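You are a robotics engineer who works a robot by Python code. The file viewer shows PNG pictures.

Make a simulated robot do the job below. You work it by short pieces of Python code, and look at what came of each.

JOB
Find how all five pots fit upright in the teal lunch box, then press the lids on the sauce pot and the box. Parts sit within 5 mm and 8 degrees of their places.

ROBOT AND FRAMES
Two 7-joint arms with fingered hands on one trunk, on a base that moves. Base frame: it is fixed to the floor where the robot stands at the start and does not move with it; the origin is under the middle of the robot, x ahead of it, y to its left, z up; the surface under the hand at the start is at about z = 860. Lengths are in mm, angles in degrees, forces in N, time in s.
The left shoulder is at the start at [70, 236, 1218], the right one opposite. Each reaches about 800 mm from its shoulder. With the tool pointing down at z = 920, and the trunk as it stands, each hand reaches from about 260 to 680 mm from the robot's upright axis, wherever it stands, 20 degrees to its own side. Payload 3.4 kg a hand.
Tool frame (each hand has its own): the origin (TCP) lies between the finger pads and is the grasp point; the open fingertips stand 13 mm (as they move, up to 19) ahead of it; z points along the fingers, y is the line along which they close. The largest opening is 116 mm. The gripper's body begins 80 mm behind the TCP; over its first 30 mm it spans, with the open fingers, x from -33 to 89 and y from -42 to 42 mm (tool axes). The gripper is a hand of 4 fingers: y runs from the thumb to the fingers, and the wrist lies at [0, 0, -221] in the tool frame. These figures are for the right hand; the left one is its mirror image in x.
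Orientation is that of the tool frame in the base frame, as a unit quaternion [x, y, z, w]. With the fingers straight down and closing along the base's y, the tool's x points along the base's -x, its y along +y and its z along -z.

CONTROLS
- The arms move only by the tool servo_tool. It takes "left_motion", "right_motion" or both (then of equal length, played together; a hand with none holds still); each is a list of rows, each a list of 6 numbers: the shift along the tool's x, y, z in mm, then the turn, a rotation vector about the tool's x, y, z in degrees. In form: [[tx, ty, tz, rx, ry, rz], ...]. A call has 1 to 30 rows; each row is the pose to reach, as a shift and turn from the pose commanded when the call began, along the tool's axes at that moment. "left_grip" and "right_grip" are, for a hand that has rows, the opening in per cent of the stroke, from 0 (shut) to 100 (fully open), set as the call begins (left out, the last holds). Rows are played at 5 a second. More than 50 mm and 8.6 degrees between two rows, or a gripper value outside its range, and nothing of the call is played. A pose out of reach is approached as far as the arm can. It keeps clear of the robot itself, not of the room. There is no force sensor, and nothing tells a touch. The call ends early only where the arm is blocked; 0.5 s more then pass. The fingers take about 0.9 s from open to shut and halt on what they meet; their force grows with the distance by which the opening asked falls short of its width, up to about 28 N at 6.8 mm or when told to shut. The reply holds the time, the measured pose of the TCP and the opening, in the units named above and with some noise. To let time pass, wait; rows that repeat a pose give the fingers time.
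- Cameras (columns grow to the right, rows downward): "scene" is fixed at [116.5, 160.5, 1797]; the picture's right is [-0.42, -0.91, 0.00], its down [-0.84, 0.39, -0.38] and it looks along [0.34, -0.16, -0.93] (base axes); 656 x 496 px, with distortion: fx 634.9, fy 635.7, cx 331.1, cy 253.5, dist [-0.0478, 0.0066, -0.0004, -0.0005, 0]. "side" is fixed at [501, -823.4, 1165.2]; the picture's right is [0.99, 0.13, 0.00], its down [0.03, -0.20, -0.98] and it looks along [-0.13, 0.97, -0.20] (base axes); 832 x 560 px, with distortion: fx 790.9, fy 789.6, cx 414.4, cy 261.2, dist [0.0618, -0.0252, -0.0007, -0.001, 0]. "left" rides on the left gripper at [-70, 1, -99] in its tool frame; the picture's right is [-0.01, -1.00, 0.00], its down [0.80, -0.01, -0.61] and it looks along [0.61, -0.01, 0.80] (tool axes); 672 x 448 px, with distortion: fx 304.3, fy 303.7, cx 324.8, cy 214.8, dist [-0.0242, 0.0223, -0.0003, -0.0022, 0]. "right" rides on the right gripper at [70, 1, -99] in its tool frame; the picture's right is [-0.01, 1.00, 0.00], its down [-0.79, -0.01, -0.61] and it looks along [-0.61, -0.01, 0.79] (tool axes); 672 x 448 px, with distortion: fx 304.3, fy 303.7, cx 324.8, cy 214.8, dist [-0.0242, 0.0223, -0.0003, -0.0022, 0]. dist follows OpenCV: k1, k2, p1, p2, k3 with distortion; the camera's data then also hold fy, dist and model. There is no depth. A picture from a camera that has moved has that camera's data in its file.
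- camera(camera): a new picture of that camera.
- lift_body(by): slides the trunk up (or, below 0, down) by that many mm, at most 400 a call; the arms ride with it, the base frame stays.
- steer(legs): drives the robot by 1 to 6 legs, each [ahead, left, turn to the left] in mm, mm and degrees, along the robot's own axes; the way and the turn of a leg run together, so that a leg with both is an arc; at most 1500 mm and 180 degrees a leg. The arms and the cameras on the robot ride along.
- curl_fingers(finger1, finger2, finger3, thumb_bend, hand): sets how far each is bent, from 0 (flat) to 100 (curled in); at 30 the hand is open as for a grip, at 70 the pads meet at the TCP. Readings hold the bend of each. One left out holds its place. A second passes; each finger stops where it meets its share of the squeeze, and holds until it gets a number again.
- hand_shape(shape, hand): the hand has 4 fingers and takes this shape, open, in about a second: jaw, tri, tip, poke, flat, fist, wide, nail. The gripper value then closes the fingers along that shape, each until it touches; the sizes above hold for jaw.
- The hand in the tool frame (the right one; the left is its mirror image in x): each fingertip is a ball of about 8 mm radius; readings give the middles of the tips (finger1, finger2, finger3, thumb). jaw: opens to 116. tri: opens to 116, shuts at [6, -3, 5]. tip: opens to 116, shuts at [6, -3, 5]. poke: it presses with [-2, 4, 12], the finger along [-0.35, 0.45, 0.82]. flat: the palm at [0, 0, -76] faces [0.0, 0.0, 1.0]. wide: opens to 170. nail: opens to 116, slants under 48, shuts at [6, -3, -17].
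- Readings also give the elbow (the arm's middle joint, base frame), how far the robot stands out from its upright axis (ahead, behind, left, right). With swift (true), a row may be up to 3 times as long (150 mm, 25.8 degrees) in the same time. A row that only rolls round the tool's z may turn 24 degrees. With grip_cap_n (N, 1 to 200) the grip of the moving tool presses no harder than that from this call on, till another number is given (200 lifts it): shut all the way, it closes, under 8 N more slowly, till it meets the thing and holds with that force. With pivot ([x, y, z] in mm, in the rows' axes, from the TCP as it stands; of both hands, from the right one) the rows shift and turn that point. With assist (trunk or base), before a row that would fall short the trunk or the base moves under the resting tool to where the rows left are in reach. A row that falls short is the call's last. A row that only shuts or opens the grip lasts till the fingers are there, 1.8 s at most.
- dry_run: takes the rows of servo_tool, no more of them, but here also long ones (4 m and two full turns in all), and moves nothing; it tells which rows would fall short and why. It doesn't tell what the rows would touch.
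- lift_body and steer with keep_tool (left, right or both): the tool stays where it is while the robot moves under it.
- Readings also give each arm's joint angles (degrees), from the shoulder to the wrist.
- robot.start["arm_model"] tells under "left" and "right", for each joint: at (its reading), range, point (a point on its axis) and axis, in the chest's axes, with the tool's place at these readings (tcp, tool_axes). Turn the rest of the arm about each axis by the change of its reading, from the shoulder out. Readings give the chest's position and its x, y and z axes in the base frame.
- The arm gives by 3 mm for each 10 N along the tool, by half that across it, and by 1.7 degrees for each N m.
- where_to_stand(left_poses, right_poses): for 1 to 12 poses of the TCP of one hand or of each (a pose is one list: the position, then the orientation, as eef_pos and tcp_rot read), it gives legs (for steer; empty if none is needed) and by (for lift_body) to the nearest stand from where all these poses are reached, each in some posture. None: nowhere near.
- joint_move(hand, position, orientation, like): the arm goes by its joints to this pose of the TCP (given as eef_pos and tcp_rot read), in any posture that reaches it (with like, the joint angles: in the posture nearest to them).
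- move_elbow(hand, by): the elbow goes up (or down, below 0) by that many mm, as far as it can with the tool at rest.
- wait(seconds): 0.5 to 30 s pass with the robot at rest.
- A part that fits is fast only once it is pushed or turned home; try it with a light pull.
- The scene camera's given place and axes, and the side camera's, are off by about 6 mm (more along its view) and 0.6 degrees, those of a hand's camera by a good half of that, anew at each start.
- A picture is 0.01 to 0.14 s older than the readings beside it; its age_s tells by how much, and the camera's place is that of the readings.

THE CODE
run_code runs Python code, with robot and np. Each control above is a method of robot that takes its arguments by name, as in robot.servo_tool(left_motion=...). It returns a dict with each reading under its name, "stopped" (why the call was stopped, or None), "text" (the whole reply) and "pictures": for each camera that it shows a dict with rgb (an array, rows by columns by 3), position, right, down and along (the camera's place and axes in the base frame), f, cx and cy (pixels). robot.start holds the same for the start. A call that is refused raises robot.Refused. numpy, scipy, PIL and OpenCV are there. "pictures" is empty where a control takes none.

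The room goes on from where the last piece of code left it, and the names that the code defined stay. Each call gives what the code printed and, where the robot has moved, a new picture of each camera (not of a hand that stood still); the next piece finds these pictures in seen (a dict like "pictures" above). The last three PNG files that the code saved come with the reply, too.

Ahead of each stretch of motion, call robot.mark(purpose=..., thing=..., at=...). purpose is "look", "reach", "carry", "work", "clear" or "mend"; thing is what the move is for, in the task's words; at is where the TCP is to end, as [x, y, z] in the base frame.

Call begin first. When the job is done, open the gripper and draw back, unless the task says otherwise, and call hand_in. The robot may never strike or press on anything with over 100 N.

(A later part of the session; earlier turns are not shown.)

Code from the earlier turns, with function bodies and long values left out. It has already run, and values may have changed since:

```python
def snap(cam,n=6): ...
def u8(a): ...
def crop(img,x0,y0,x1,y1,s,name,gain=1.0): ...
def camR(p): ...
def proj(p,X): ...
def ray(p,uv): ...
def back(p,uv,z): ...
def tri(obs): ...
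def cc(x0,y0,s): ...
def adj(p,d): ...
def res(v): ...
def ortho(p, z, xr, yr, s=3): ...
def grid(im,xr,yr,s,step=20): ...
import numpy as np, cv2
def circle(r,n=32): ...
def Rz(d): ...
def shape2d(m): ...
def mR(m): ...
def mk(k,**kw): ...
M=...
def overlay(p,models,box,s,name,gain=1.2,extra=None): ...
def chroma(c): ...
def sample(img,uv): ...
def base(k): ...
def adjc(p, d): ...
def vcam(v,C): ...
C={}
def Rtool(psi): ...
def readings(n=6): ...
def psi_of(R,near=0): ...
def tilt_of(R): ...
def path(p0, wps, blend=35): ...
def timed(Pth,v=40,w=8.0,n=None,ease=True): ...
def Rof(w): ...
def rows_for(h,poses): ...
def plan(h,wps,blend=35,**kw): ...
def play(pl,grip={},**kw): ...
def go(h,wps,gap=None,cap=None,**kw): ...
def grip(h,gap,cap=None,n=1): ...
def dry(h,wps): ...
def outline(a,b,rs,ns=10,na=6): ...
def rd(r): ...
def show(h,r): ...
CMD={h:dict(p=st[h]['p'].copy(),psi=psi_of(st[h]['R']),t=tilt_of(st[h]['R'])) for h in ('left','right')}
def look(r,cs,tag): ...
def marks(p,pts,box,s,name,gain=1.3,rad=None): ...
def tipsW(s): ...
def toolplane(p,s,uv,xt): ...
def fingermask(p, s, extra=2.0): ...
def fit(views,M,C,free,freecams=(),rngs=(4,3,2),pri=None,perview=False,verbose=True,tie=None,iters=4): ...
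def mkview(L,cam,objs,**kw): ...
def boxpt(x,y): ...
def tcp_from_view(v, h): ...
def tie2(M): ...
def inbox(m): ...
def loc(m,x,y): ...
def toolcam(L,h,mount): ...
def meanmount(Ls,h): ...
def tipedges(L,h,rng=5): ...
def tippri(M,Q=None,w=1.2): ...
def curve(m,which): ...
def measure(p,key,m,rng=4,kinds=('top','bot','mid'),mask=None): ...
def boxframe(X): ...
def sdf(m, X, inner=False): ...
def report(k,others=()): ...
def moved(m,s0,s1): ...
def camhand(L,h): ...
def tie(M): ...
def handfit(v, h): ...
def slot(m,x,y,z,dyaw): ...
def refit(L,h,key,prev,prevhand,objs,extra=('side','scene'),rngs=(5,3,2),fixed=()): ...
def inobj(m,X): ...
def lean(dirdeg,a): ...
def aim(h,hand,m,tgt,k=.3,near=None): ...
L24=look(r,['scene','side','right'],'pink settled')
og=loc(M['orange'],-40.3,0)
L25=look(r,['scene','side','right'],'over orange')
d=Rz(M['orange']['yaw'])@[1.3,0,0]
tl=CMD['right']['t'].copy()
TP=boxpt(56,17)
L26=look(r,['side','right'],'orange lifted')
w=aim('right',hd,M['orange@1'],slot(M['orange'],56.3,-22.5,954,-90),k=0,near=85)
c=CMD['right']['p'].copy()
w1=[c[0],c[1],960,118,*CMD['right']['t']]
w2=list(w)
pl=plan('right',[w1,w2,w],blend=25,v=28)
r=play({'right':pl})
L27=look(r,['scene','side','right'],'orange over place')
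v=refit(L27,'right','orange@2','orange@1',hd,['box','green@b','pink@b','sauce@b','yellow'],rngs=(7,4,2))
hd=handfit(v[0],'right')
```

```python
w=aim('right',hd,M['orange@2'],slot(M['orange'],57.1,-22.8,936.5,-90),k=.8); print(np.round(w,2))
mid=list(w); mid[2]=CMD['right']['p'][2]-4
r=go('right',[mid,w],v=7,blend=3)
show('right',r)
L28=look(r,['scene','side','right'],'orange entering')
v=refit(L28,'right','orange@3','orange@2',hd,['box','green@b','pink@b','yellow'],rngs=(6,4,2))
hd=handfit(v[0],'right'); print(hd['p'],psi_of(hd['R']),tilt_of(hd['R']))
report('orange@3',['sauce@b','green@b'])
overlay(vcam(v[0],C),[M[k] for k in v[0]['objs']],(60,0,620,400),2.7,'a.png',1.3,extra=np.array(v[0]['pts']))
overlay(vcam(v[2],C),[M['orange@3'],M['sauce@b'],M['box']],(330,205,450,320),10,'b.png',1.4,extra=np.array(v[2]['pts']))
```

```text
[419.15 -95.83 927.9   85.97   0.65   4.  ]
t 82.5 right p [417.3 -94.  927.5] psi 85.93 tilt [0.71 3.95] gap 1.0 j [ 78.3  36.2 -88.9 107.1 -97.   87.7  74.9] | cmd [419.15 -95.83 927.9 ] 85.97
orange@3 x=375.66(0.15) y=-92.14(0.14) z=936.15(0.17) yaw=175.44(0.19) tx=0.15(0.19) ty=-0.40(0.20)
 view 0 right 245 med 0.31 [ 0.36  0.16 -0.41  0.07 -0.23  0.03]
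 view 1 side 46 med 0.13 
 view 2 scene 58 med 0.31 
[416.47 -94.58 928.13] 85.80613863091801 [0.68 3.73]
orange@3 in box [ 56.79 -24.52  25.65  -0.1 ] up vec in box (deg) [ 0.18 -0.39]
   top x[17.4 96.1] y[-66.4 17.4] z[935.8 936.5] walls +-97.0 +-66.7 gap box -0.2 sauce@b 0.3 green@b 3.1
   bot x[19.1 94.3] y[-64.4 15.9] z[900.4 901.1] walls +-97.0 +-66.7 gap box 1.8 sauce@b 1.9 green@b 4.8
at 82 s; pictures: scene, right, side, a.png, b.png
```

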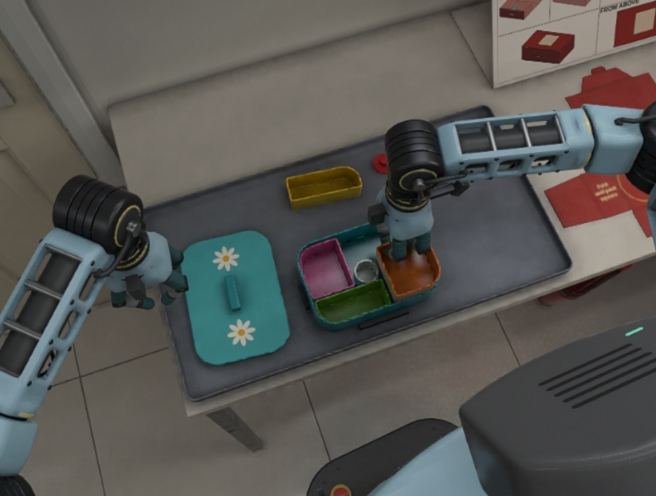

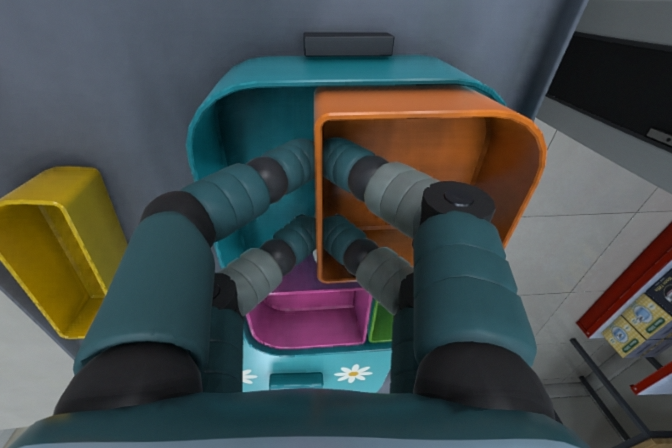

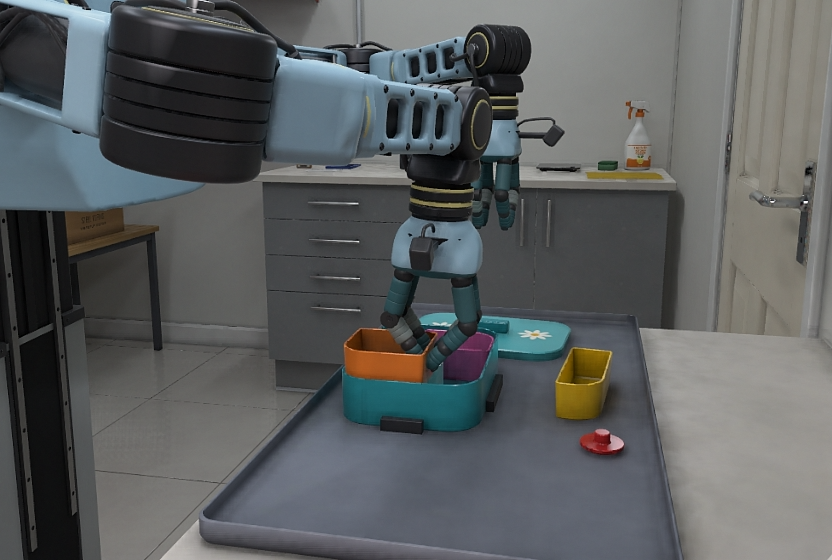

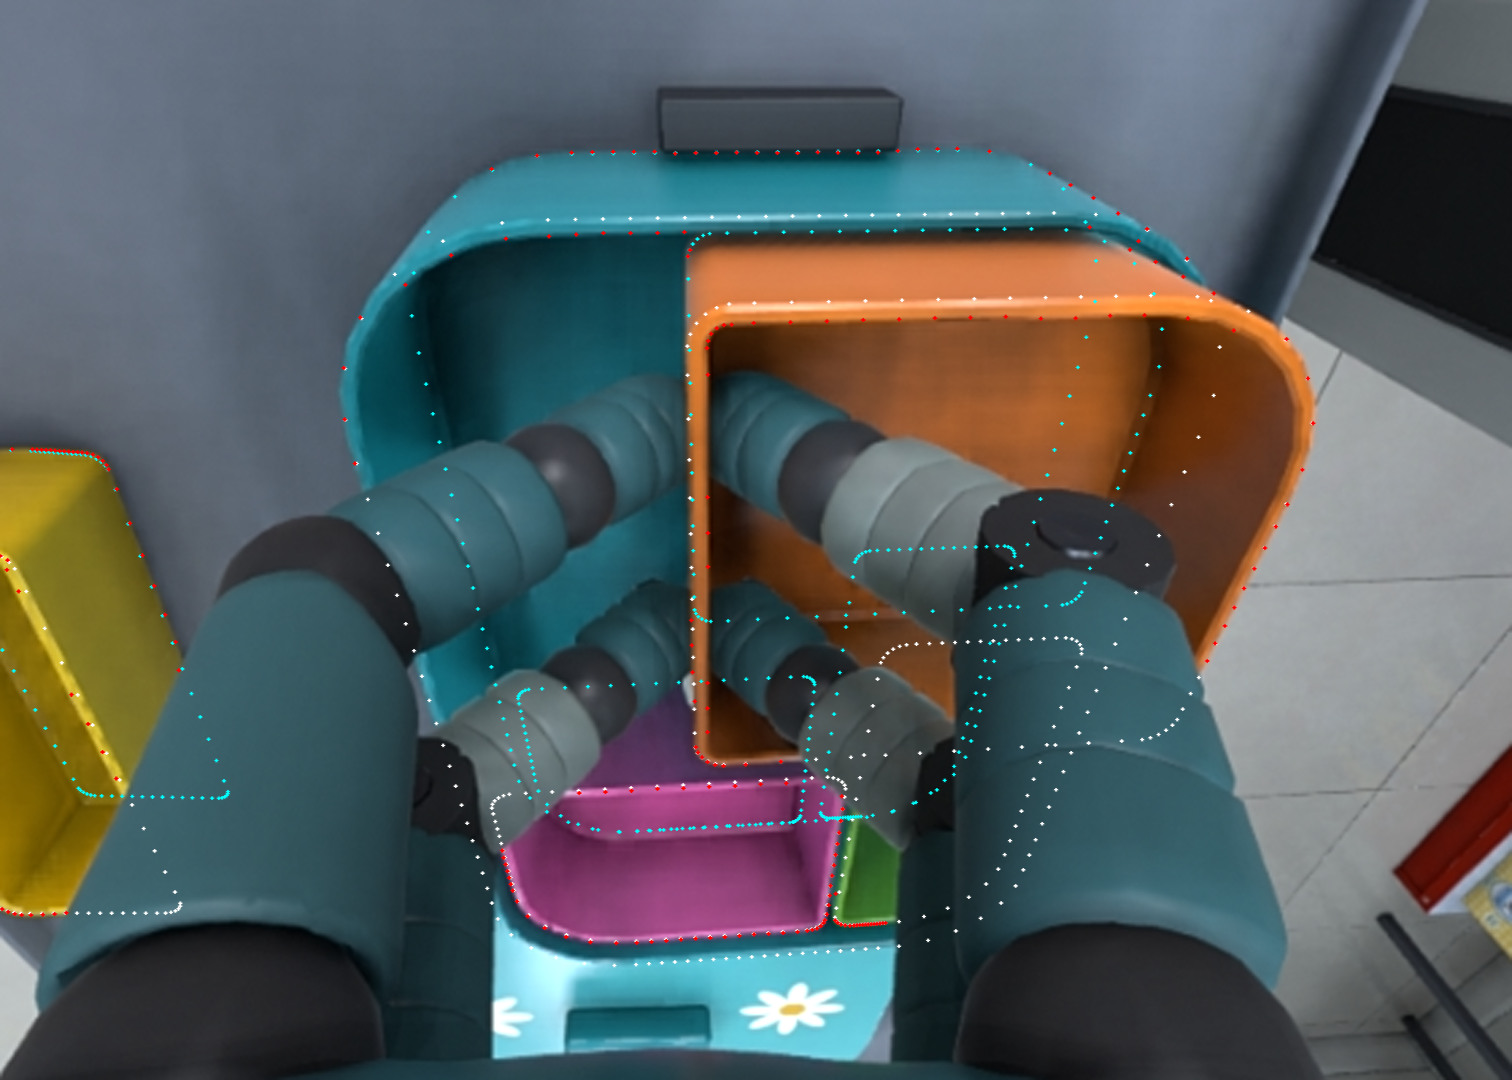

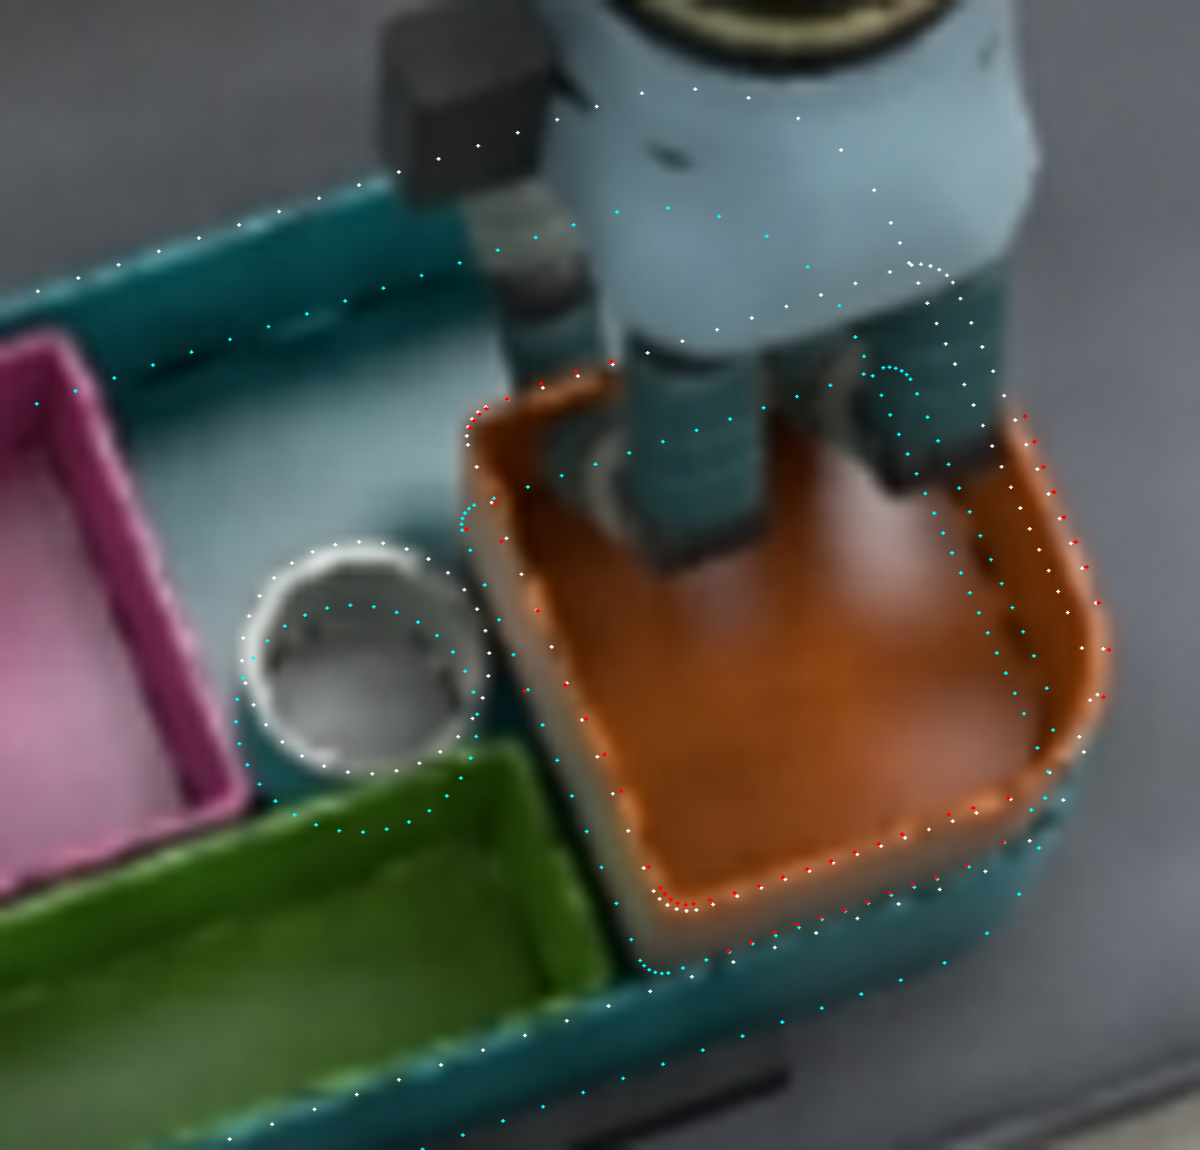

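```python
def aimx(x,y,z,m='orange',cur='orange@3',dy=-90,k=1.0):
    w=aim('right',hd,M[cur],slot(M[m],x,y,z,dy),k=k); return w
w1=aimx(56.8,-23.2,926); w2=aimx(54.7,-23.2,912); w3=aimx(54.8,-23.2,904.8)
r=go('right',[w1,w2,w3],v=7,blend=3)
show('right',r)
L29=look(r,['scene','side','right'],'orange down')
v=refit(L29,'right','orange@4','orange@3',hd,['box','green@b','pink@b','yellow'],rngs=(6,4,2))
hd=handfit(v[0],'right'); print(hd['p'],psi_of(hd['R']),tilt_of(hd['R']))
vv=[mkview(L29,'scene',['sauce@b']),mkview(L29,'side',['sauce@b'])]
fit(vv,M,C,{'sauce@b':['x','y']},rngs=(4,2)); print(inbox(M['sauce@b']))
report('orange@4',['sauce@b','green@b'])
overlay(vcam(v[0],C),[M[k] for k in v[0]['objs']],(60,0,620,400),2.7,'a.png',1.3,extra=np.array(v[0]['pts']))
overlay(vcam(v[2],C),[M['orange@4'],M['sauce@b'],M['box']],(330,205,450,320),10,'b.png',1.4,extra=np.array(v[2]['pts']))
```

```text
t 84.1 right p [419.8 -91.9 897.4] psi 85.93 tilt [0.71 3.95] gap 0.8 j [  75.4   35.   -90.9  104.3 -100.1   84.6   73.8] | cmd [420.56 -93.89 896.27] 85.91
orange@4 x=378.90(0.16) y=-90.93(0.16) z=905.42(0.20) yaw=175.70(0.22) tx=0.39(0.28) ty=0.07(0.22)
 view 0 right 230 med 0.36 [-0.14  0.27  0.34  0.24 -0.13 -0.  ]
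 view 1 side 29 med 0.19 
 view 2 scene 19 med 0.49 
[419.63 -93.22 897.12] 85.85138181294704 [0.65 3.78]
sauce@b x=403.80(0.41) y=-34.01(0.49)
 view 0 scene 19 med 0.07 
 view 1 side 6 med 0.10 
[ -3.35  -0.98 -12.82   4.45]
orange@4 in box [ 55.33 -21.38  -5.07   0.16] up vec in box (deg) [0.39 0.1 ]
   top x[16.0 94.6] y[-63.3 20.5] z[905.1 905.8] walls +-97.0 +-66.7 gap box 2.3 sauce@b 0.3 green@b 1.7
   bot x[17.5 92.6] y[-61.6 18.7] z[869.7 870.3] walls +-97.0 +-66.7 gap box 4.3 sauce@b 1.9 green@b 3.2
at 84 s; pictures: scene, right, side, a.png, b.png
```

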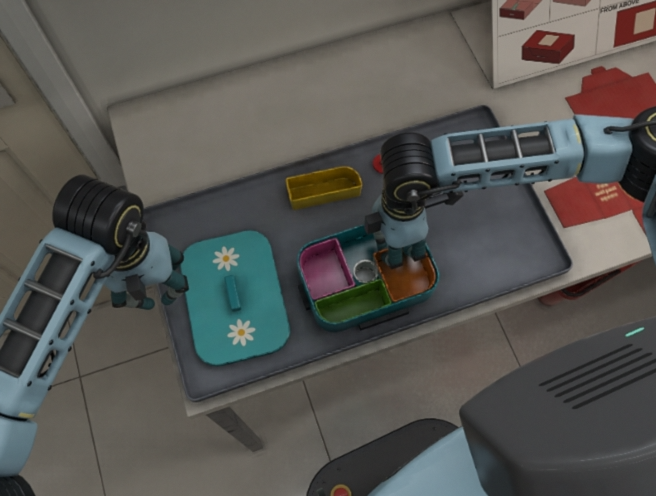

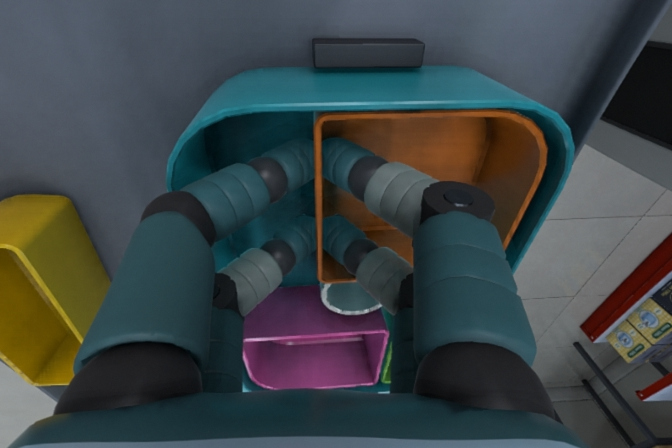

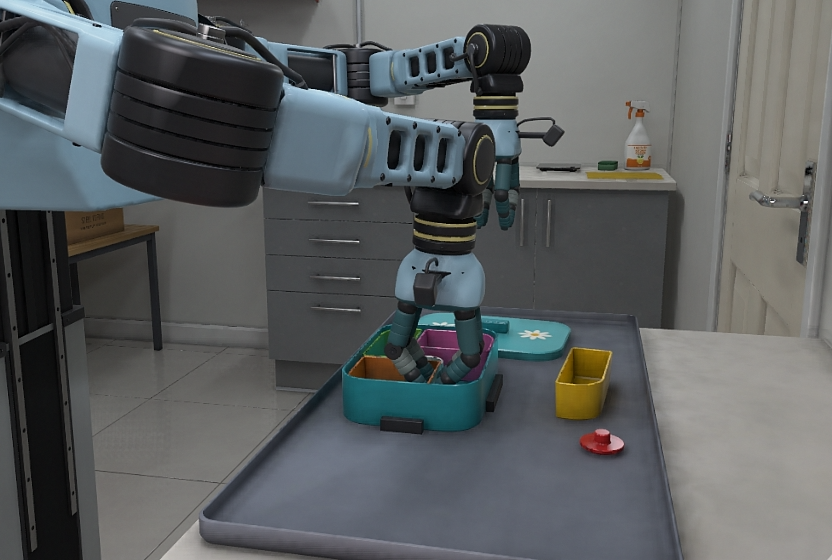

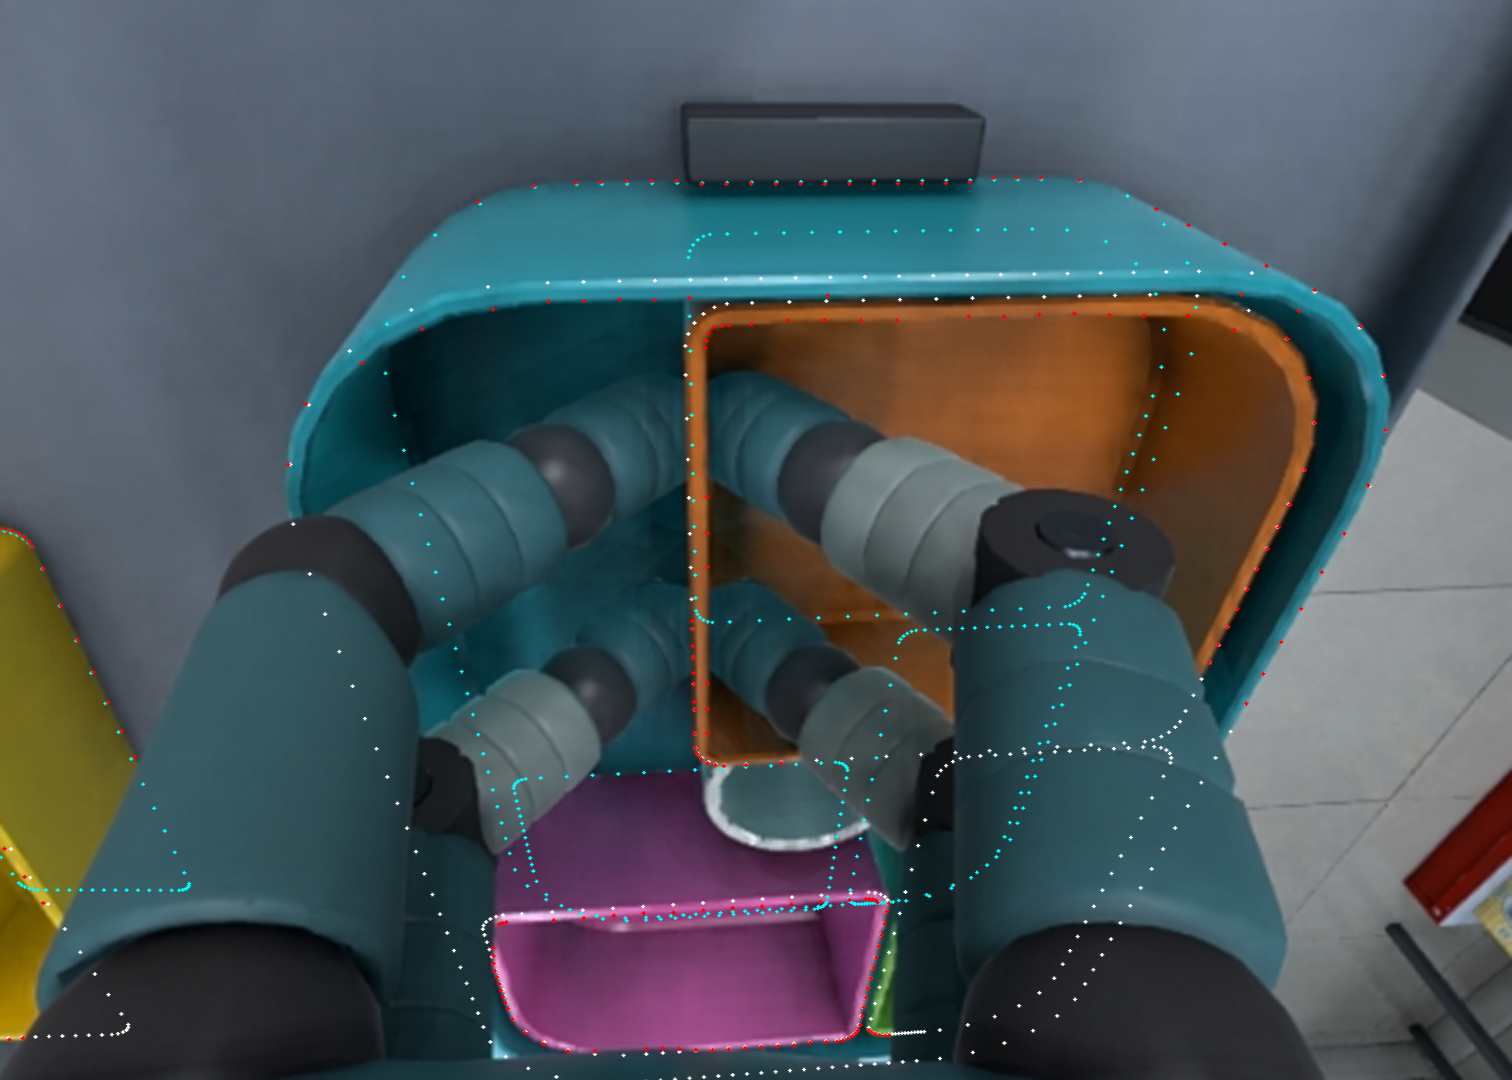

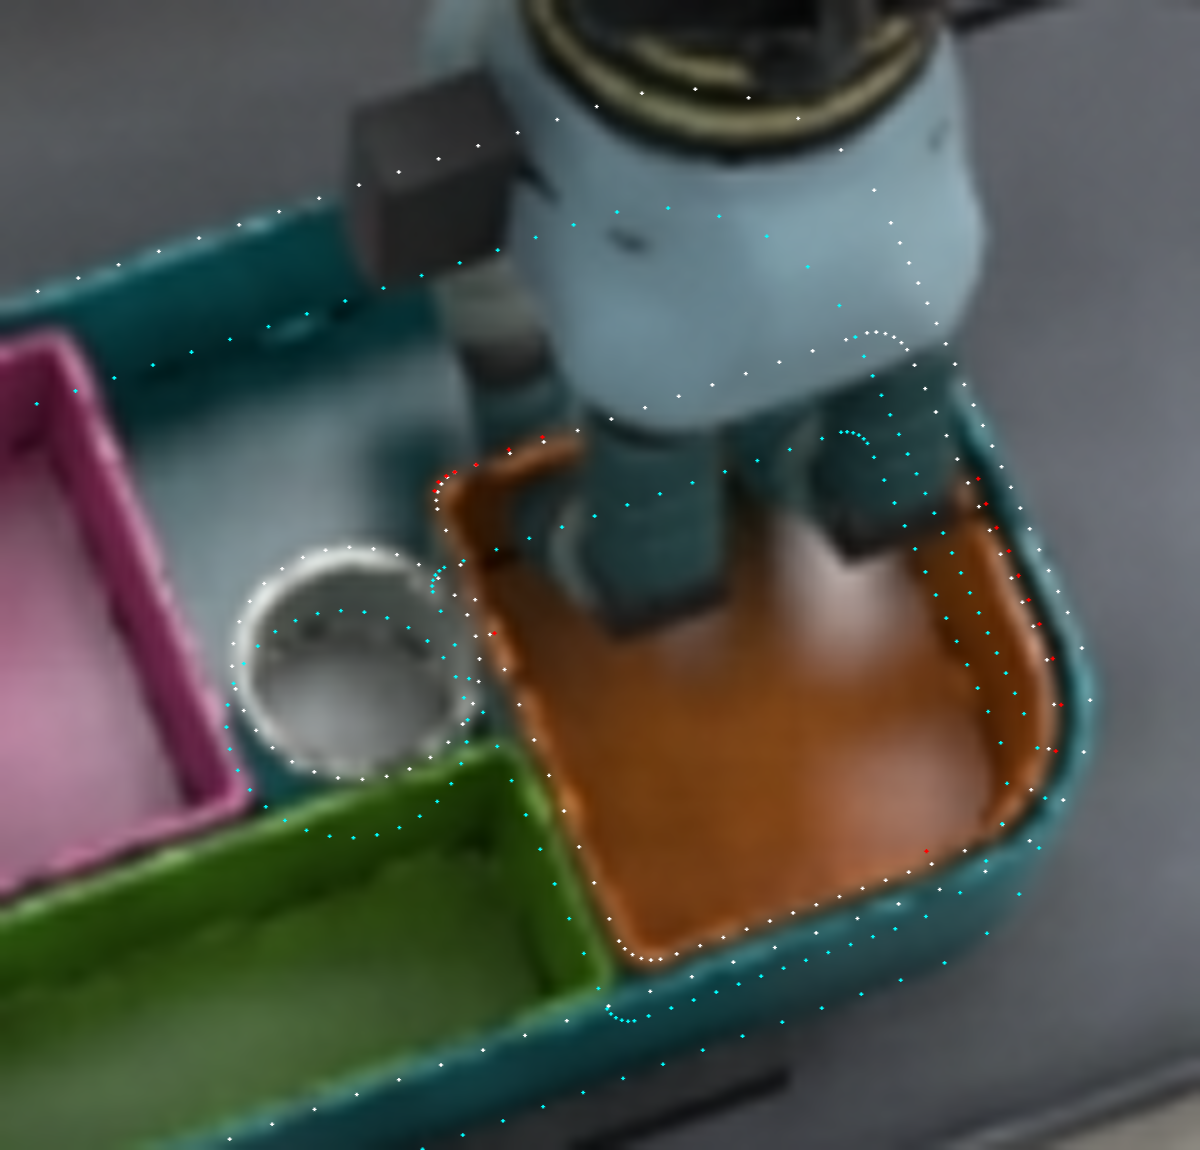

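```python
c=CMD['right']['p'].copy(); d=Rz(M['box']['yaw'])@[0,-2.0,0]; ps=CMD['right']['psi']; tl=CMD['right']['t'].copy()
r=go('right',[[c[0]+d[0],c[1]+d[1],c[2]+.2,ps,*tl]],n=2,ease=False)
show('right',r)
robot.mark(purpose='clear',thing='orange pot',at=[c[0],c[1],950])
r=grip('right',11)
L30=look(r,['scene','side','right'],'orange released')
M['orange@b']=slot(M['orange'],55.3,-23,905.4,-90)
v=[mkview(L30,'right',['orange@b','box','green@b','pink@b','yellow']),mkview(L30,'side',['orange@b']),mkview(L30,'scene',['orange@b'])]
G,_=fit(v,M,C,{'orange@b':['x','y','yaw']},perview=True,rngs=(6,4,2))
report('orange@b',['sauce@b','green@b'])
```

```text
t 84.8 right p [418.3 -92.2 897.5] psi 85.93 tilt [0.71 3.95] gap 0.8 j [  75.4   35.   -90.9  104.7 -100.2   84.6   74.2] | cmd [418.57 -93.74 896.47] 85.91
orange@b x=376.86(0.12) y=-89.80(0.12) yaw=-184.50(0.19)
 view 0 right 250 med 0.32 [ 0.06  0.26 -0.73  0.13 -0.12 -0.07]
 view 1 side 30 med 0.13 
 view 2 scene 17 med 0.51 
orange@b in box [ 54.36 -23.51  -5.09  -0.04] up vec in box (deg) [0. 0.]
   top x[15.0 93.7] y[-65.4 18.4] z[905.4 905.4] walls +-97.0 +-66.7 gap box 1.4 sauce@b -0.5 green@b 0.7
   bot x[16.8 91.9] y[-63.6 16.6] z[869.9 869.9] walls +-97.0 +-66.7 gap box 3.1 sauce@b 1.2 green@b 2.4
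at 86 s; pictures: scene, right, side
```

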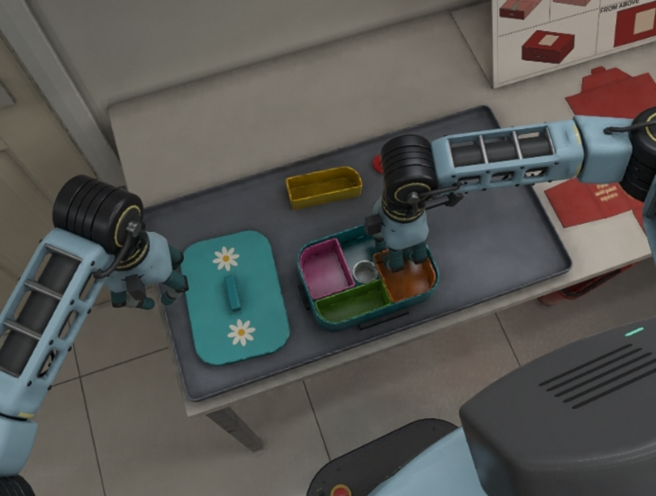

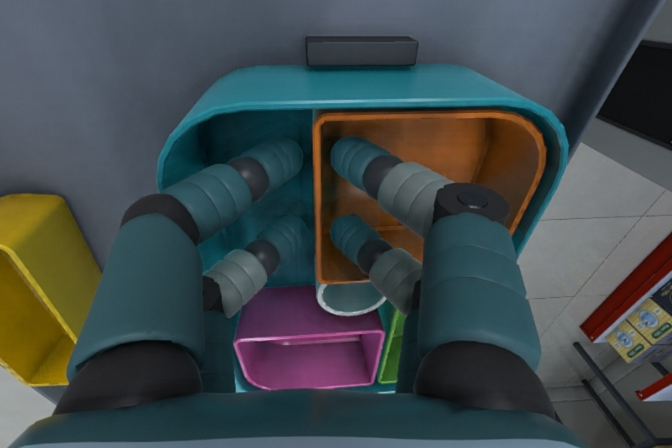

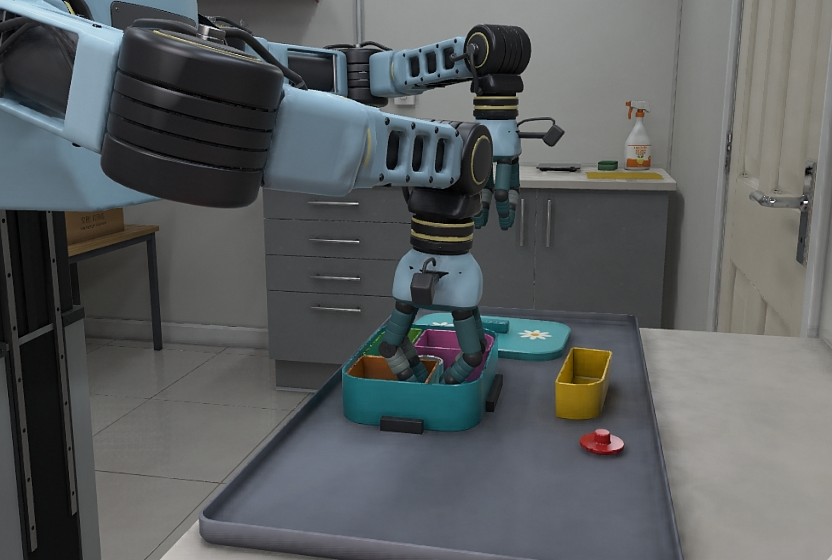

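```python
yl=loc(M['yellow'],7.5,-20.5); tl2=lean(M['yellow']['yaw']-90,3.2); print(yl,tl2)
robot.mark(purpose='reach',thing='yellow pot',at=[*yl,902])
c=CMD['right']['p'].copy()
r=go('right',[[c[0],c[1],948,ps,*tl],[yl[0],yl[1],948,78.4,*tl2],[yl[0],yl[1],919,78.4,*tl2]],blend=20,v=26)
show('right',r)
L31=look(r,['scene','side','right'],'over yellow')
v=[mkview(L31,'right',['yellow','box','orange@b','pink@b','cap','lid']),mkview(L31,'side',['pink@b','orange@b','green@b','box']),mkview(L31,'scene',['pink@b','sauce@b','green@b','orange@b','box']),mkview(L30,'right',['orange@b','box','green@b','pink@b','yellow'])]
G,_=fit(v,M,C,{'pink@b':['x','y','yaw'],'sauce@b':['x','y'],'green@b':['x','y','yaw'],'orange@b':['x','y','yaw'],'box':['x','y','yaw']},perview=True,rngs=(6,3,2))
for k in ['pink@b','green@b','orange@b','sauce@b']: print(k,inbox(M[k]))
hd=handfit(v[0],'right'); print(hd['p'],psi_of(hd['R']),tilt_of(hd['R'])); print(inobj(M['yellow'],L31['r']['right']['tips']@hd['R'].T+hd['p']))
overlay(vcam(v[0],C),[M[k] for k in v[0]['objs']],(60,0,672,400),2.5,'a.png',1.3,extra=np.array(v[0]['pts']))
overlay(vcam(v[2],C),[M[k] for k in v[2]['objs']],(290,205,450,340),9,'b.png',1.4,extra=np.array(v[2]['pts']))
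```

```text
[549.11 -41.12] [np.float64(-0.6429523136343054), np.float64(-3.1347427840880813)]
t 89.1 right p [545.  -38.8 919.2] psi 78.13 tilt [-1.   -3.32] gap 11.9 j [  80.    13.7  -88.9   69.9 -102.1   84.3   68.5] | cmd [549.11 -41.12 919.  ] 78.40
pink@b x=431.75(0.13) y=21.88(0.16) yaw=-4.41(0.23)
sauce@b x=403.63(0.48) y=-33.05(0.47)
green@b x=363.95(0.21) y=5.99(0.38) yaw=85.65(0.38)
orange@b x=376.77(0.13) y=-90.27(0.18) yaw=-184.54(0.18)
box x=404.39(0.14) y=-37.98(0.16) yaw=-94.28(0.14)
 view 0 right 153 med 0.28 [-0.8   0.41  0.53 -0.02  0.11 -0.2 ]
 view 1 side 205 med 0.20 
 view 2 scene 238 med 0.26 
 view 3 right 250 med 0.27 [ 0.14 -0.18 -1.16  0.09 -0.16 -0.06]
pink@b [-61.73  22.82  -5.09  -0.12]
green@b [-40.83 -43.61  -5.13  -0.06]
orange@b [ 54.21 -23.64  -5.09  -0.26]
sauce@b [ -4.86  -1.13 -12.82   4.28]
[546.28 -39.42 920.34] 78.42406187314164 [-0.88 -3.28]
[[ 24.73 -36.84  12.23]
 [-12.38 -35.99  14.45]
 [-12.19  -9.85  16.2 ]
 [ 25.61 -10.61  15.79]]
at 89 s; pictures: scene, right, side, a.png, b.png
```

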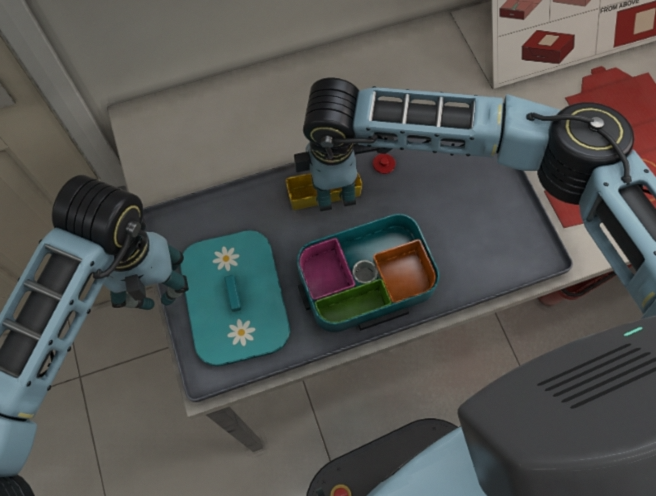

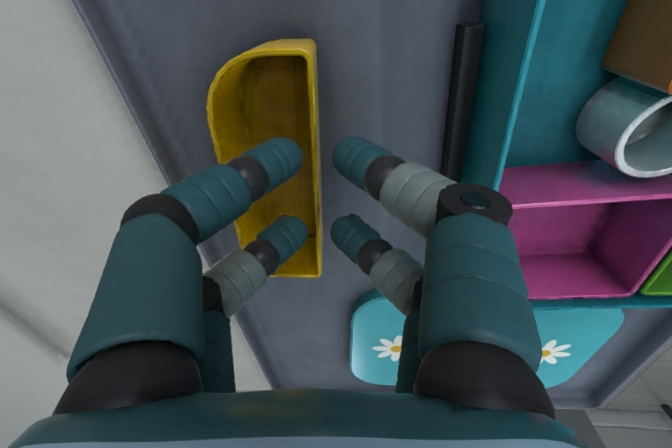

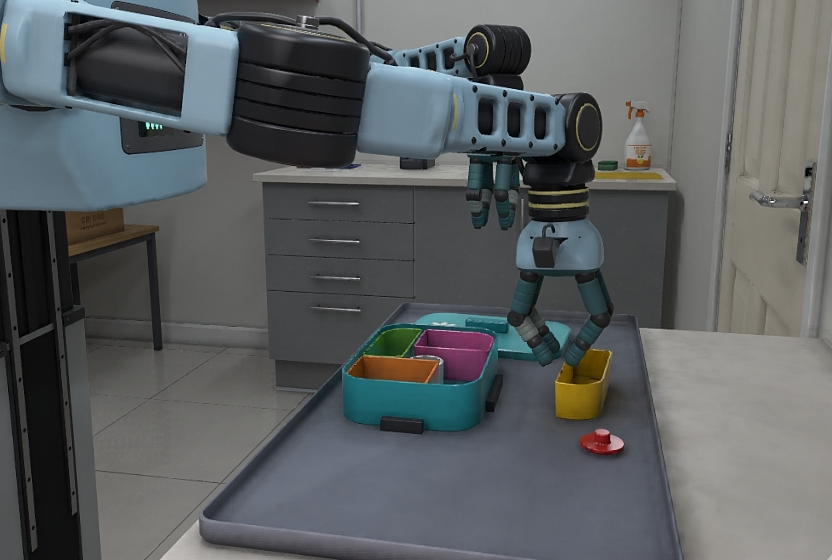

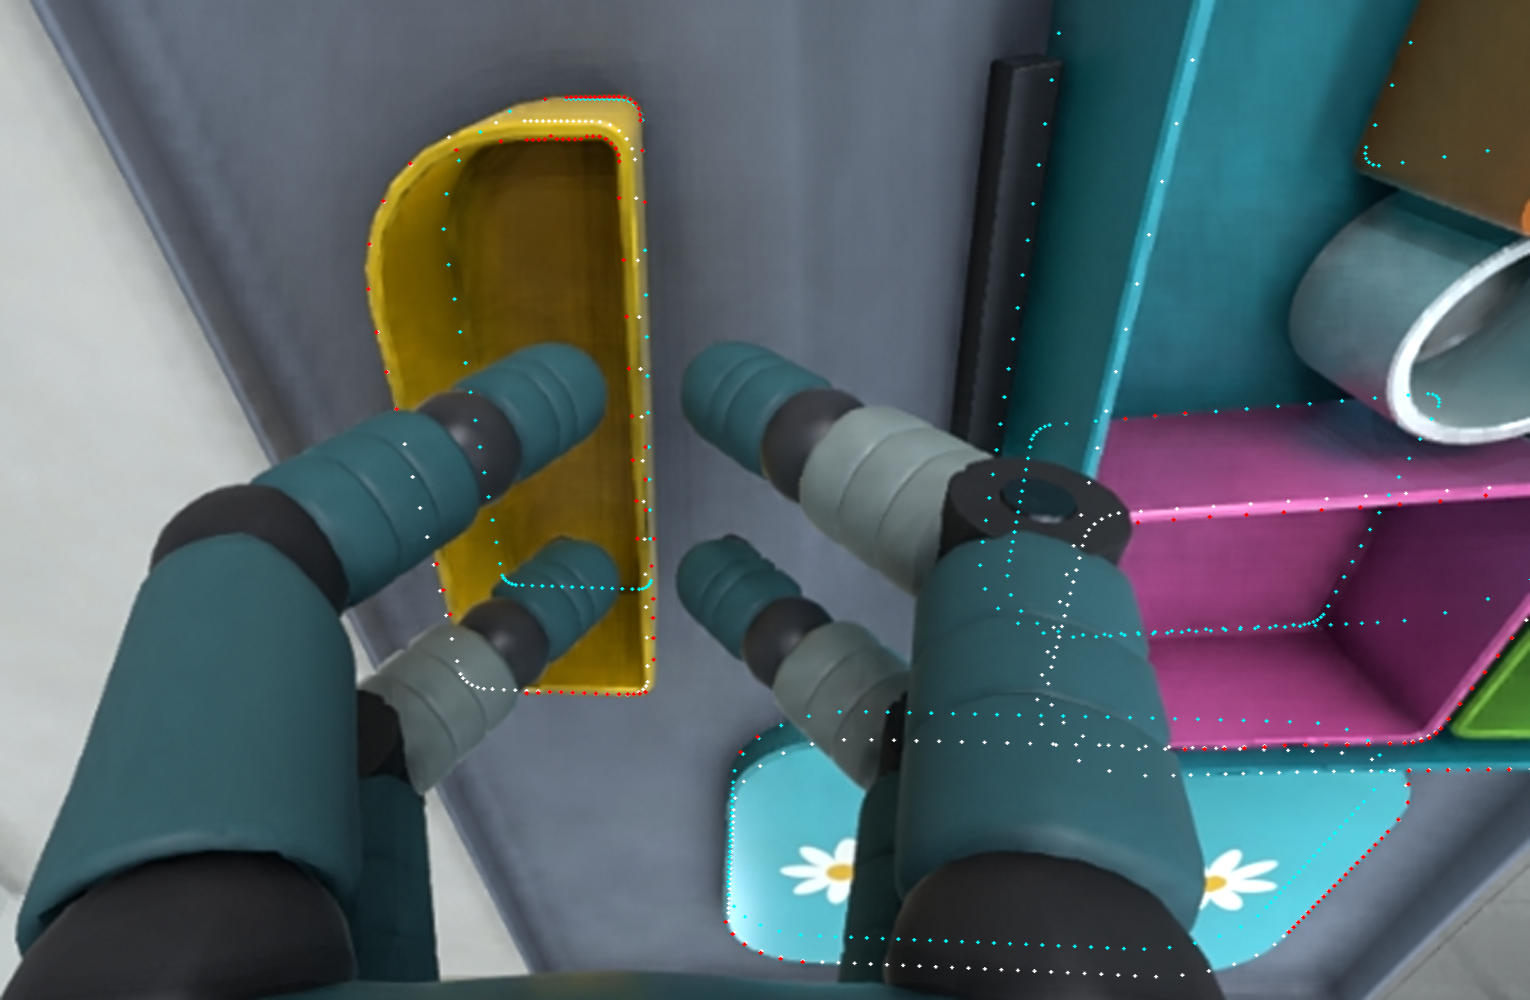

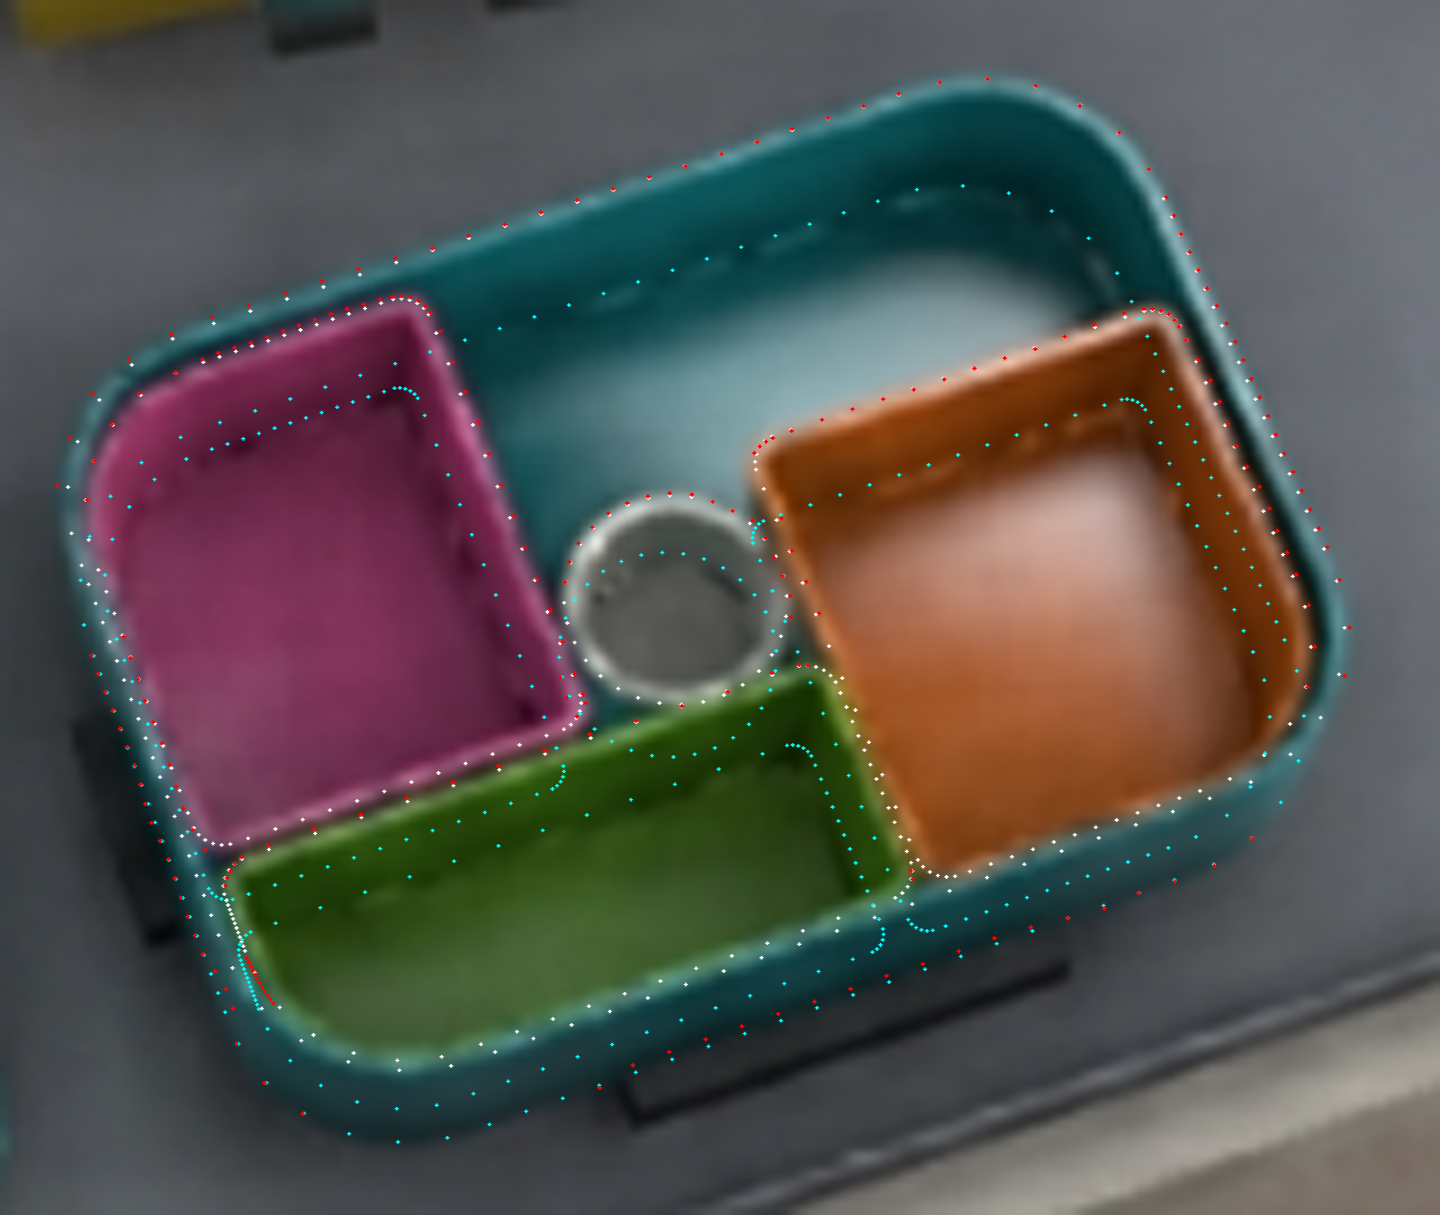

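```python
c=CMD['right']['p'].copy(); d=Rz(M['yellow']['yaw'])@[.8,2.0,0]; tl=CMD['right']['t'].copy()
r=go('right',[[c[0]+d[0],c[1]+d[1],901.3,78.4,*tl]],v=7)
show('right',r)
L32=look(r,['side','right'],'at yellow')
v=[mkview(L32,'right',['yellow','box','pink@b','lid'])]
G,_=fit(v,M,C,{},perview=True,rngs=(6,3,2))
hd=handfit(v[0],'right'); print(hd['p']); tp=inobj(M['yellow'],L32['r']['right']['tips']@hd['R'].T+hd['p']); print(tp,tp.mean(0))
```

```text
t 90.5 right p [549.3 -41.8 901.9] psi 78.30 tilt [-0.9  -3.25] gap 11.9 j [  78.4   12.9  -89.7   67.3 -102.9   82.3   67.1] | cmd [550.91 -42.3  901.3 ] 78.40
 view 0 right 123 med 0.22 [-1.08  1.47  0.19 -0.15  0.02 -0.1 ]
[550.59 -41.76 901.11]
[[ 26.14 -32.16  -7.04]
 [-10.97 -31.28  -4.74]
 [-10.75  -5.14  -3.  ]
 [ 27.05  -5.93  -3.49]] [  7.87 -18.63  -4.57]
at 91 s; pictures: scene, right, side
```

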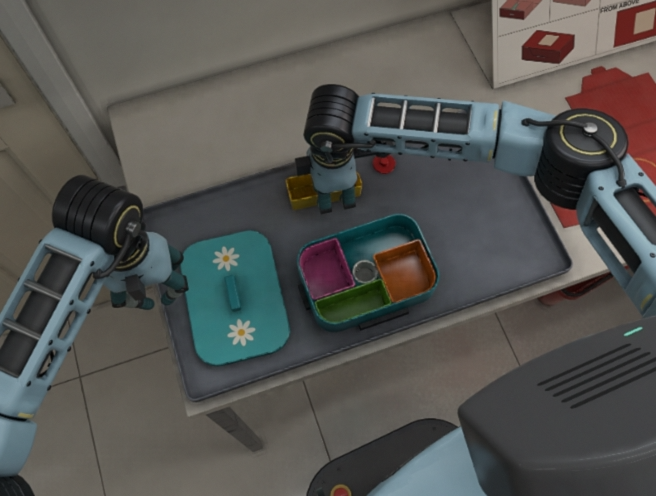

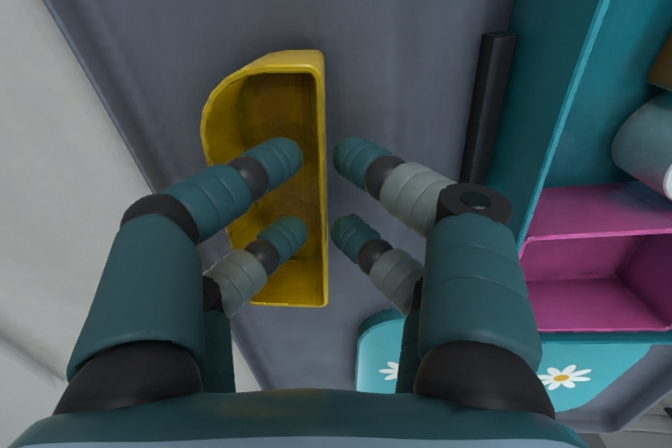

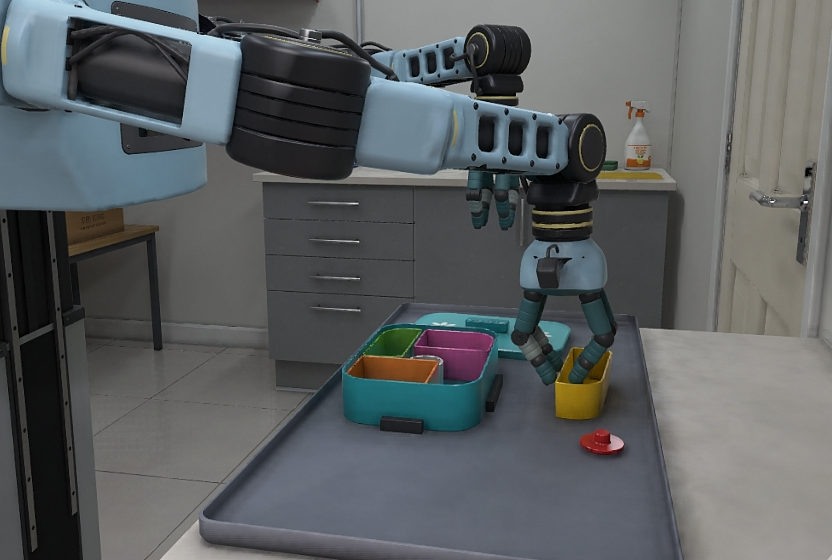

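```python
r=grip('right',0,cap=200,n=3)
show('right',r); print(r['right_fingertips'])
TP=boxpt(43,22.5)
robot.mark(purpose='carry',thing='yellow pot',at=[*TP,917])
c=CMD['right']['p'].copy()
r=go('right',[[c[0],c[1],912,78.4,*tl]],v=5)
show('right',r); print(r['right_fingertips'])
L33=look(r,['side','right'],'yellow lifted')
M['yellow@1']=dict(M['yellow'],x=M['yellow']['x']+1,z=M['yellow']['z']+11,tx=0.,ty=0.)
v=[mkview(L33,'right',['yellow@1','box','pink@b','lid']),mkview(L33,'side',['yellow@1'])]
G,_=fit(v,M,C,{'yellow@1':['x','y','z','yaw','tx','ty']},perview=True,rngs=(8,4,2))
hd=handfit(v[0],'right'); print(inobj(M['yellow@1'],L33['r']['right']['tips']@hd['R'].T+hd['p']))
overlay(vcam(v[0],C),[M['yellow@1']],(170,30,470,330),4,'a.png',1.3,extra=np.array(v[0]['pts']))
overlay(vcam(v[1],C),[M['yellow@1']],(520,310,640,430),9,'b.png',1.3,extra=np.array(v[1]['pts']))
```

```text
t 92.0 right p [549.3 -41.9 901.7] psi 78.22 tilt [-0.99 -3.32] gap 0.3 j [  78.4   12.9  -89.7   67.3 -102.9   82.2   67.1] | cmd [550.91 -42.3  901.3 ] 78.40
[[19.6, 7.7, 3.5], [-18.5, 6.6, 3.9], [-19.3, -5.1, 5.0], [18.1, -6.3, 2.3]]
t 93.3 right p [550.3 -41.6 911. ] psi 78.22 tilt [-0.99 -3.32] gap 0.4 j [  79.3   13.1  -89.2   68.  -102.4   83.3   67.3] | cmd [550.91 -42.3  912.  ] 78.40
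[[19.6, 7.7, 3.5], [-18.5, 6.6, 3.9], [-19.3, -5.1, 5.0], [19.1, -4.9, 3.2]]
yellow@1 x=570.08(0.16) y=-37.71(0.31) z=913.13(0.22) yaw=-102.07(0.14) tx=-0.34(0.17) ty=-1.08(0.38)
 view 0 right 157 med 0.17 [-0.24  1.68 -0.78 -0.09 -0.09 -0.03]
 view 1 side 86 med 0.30 
[[ 27.21 -27.03  -5.46]
 [-10.9  -26.11  -5.83]
 [-11.76 -14.38  -6.47]
 [ 26.64 -14.45  -4.67]]
at 93 s; pictures: scene, right, side, a.png, b.png
```

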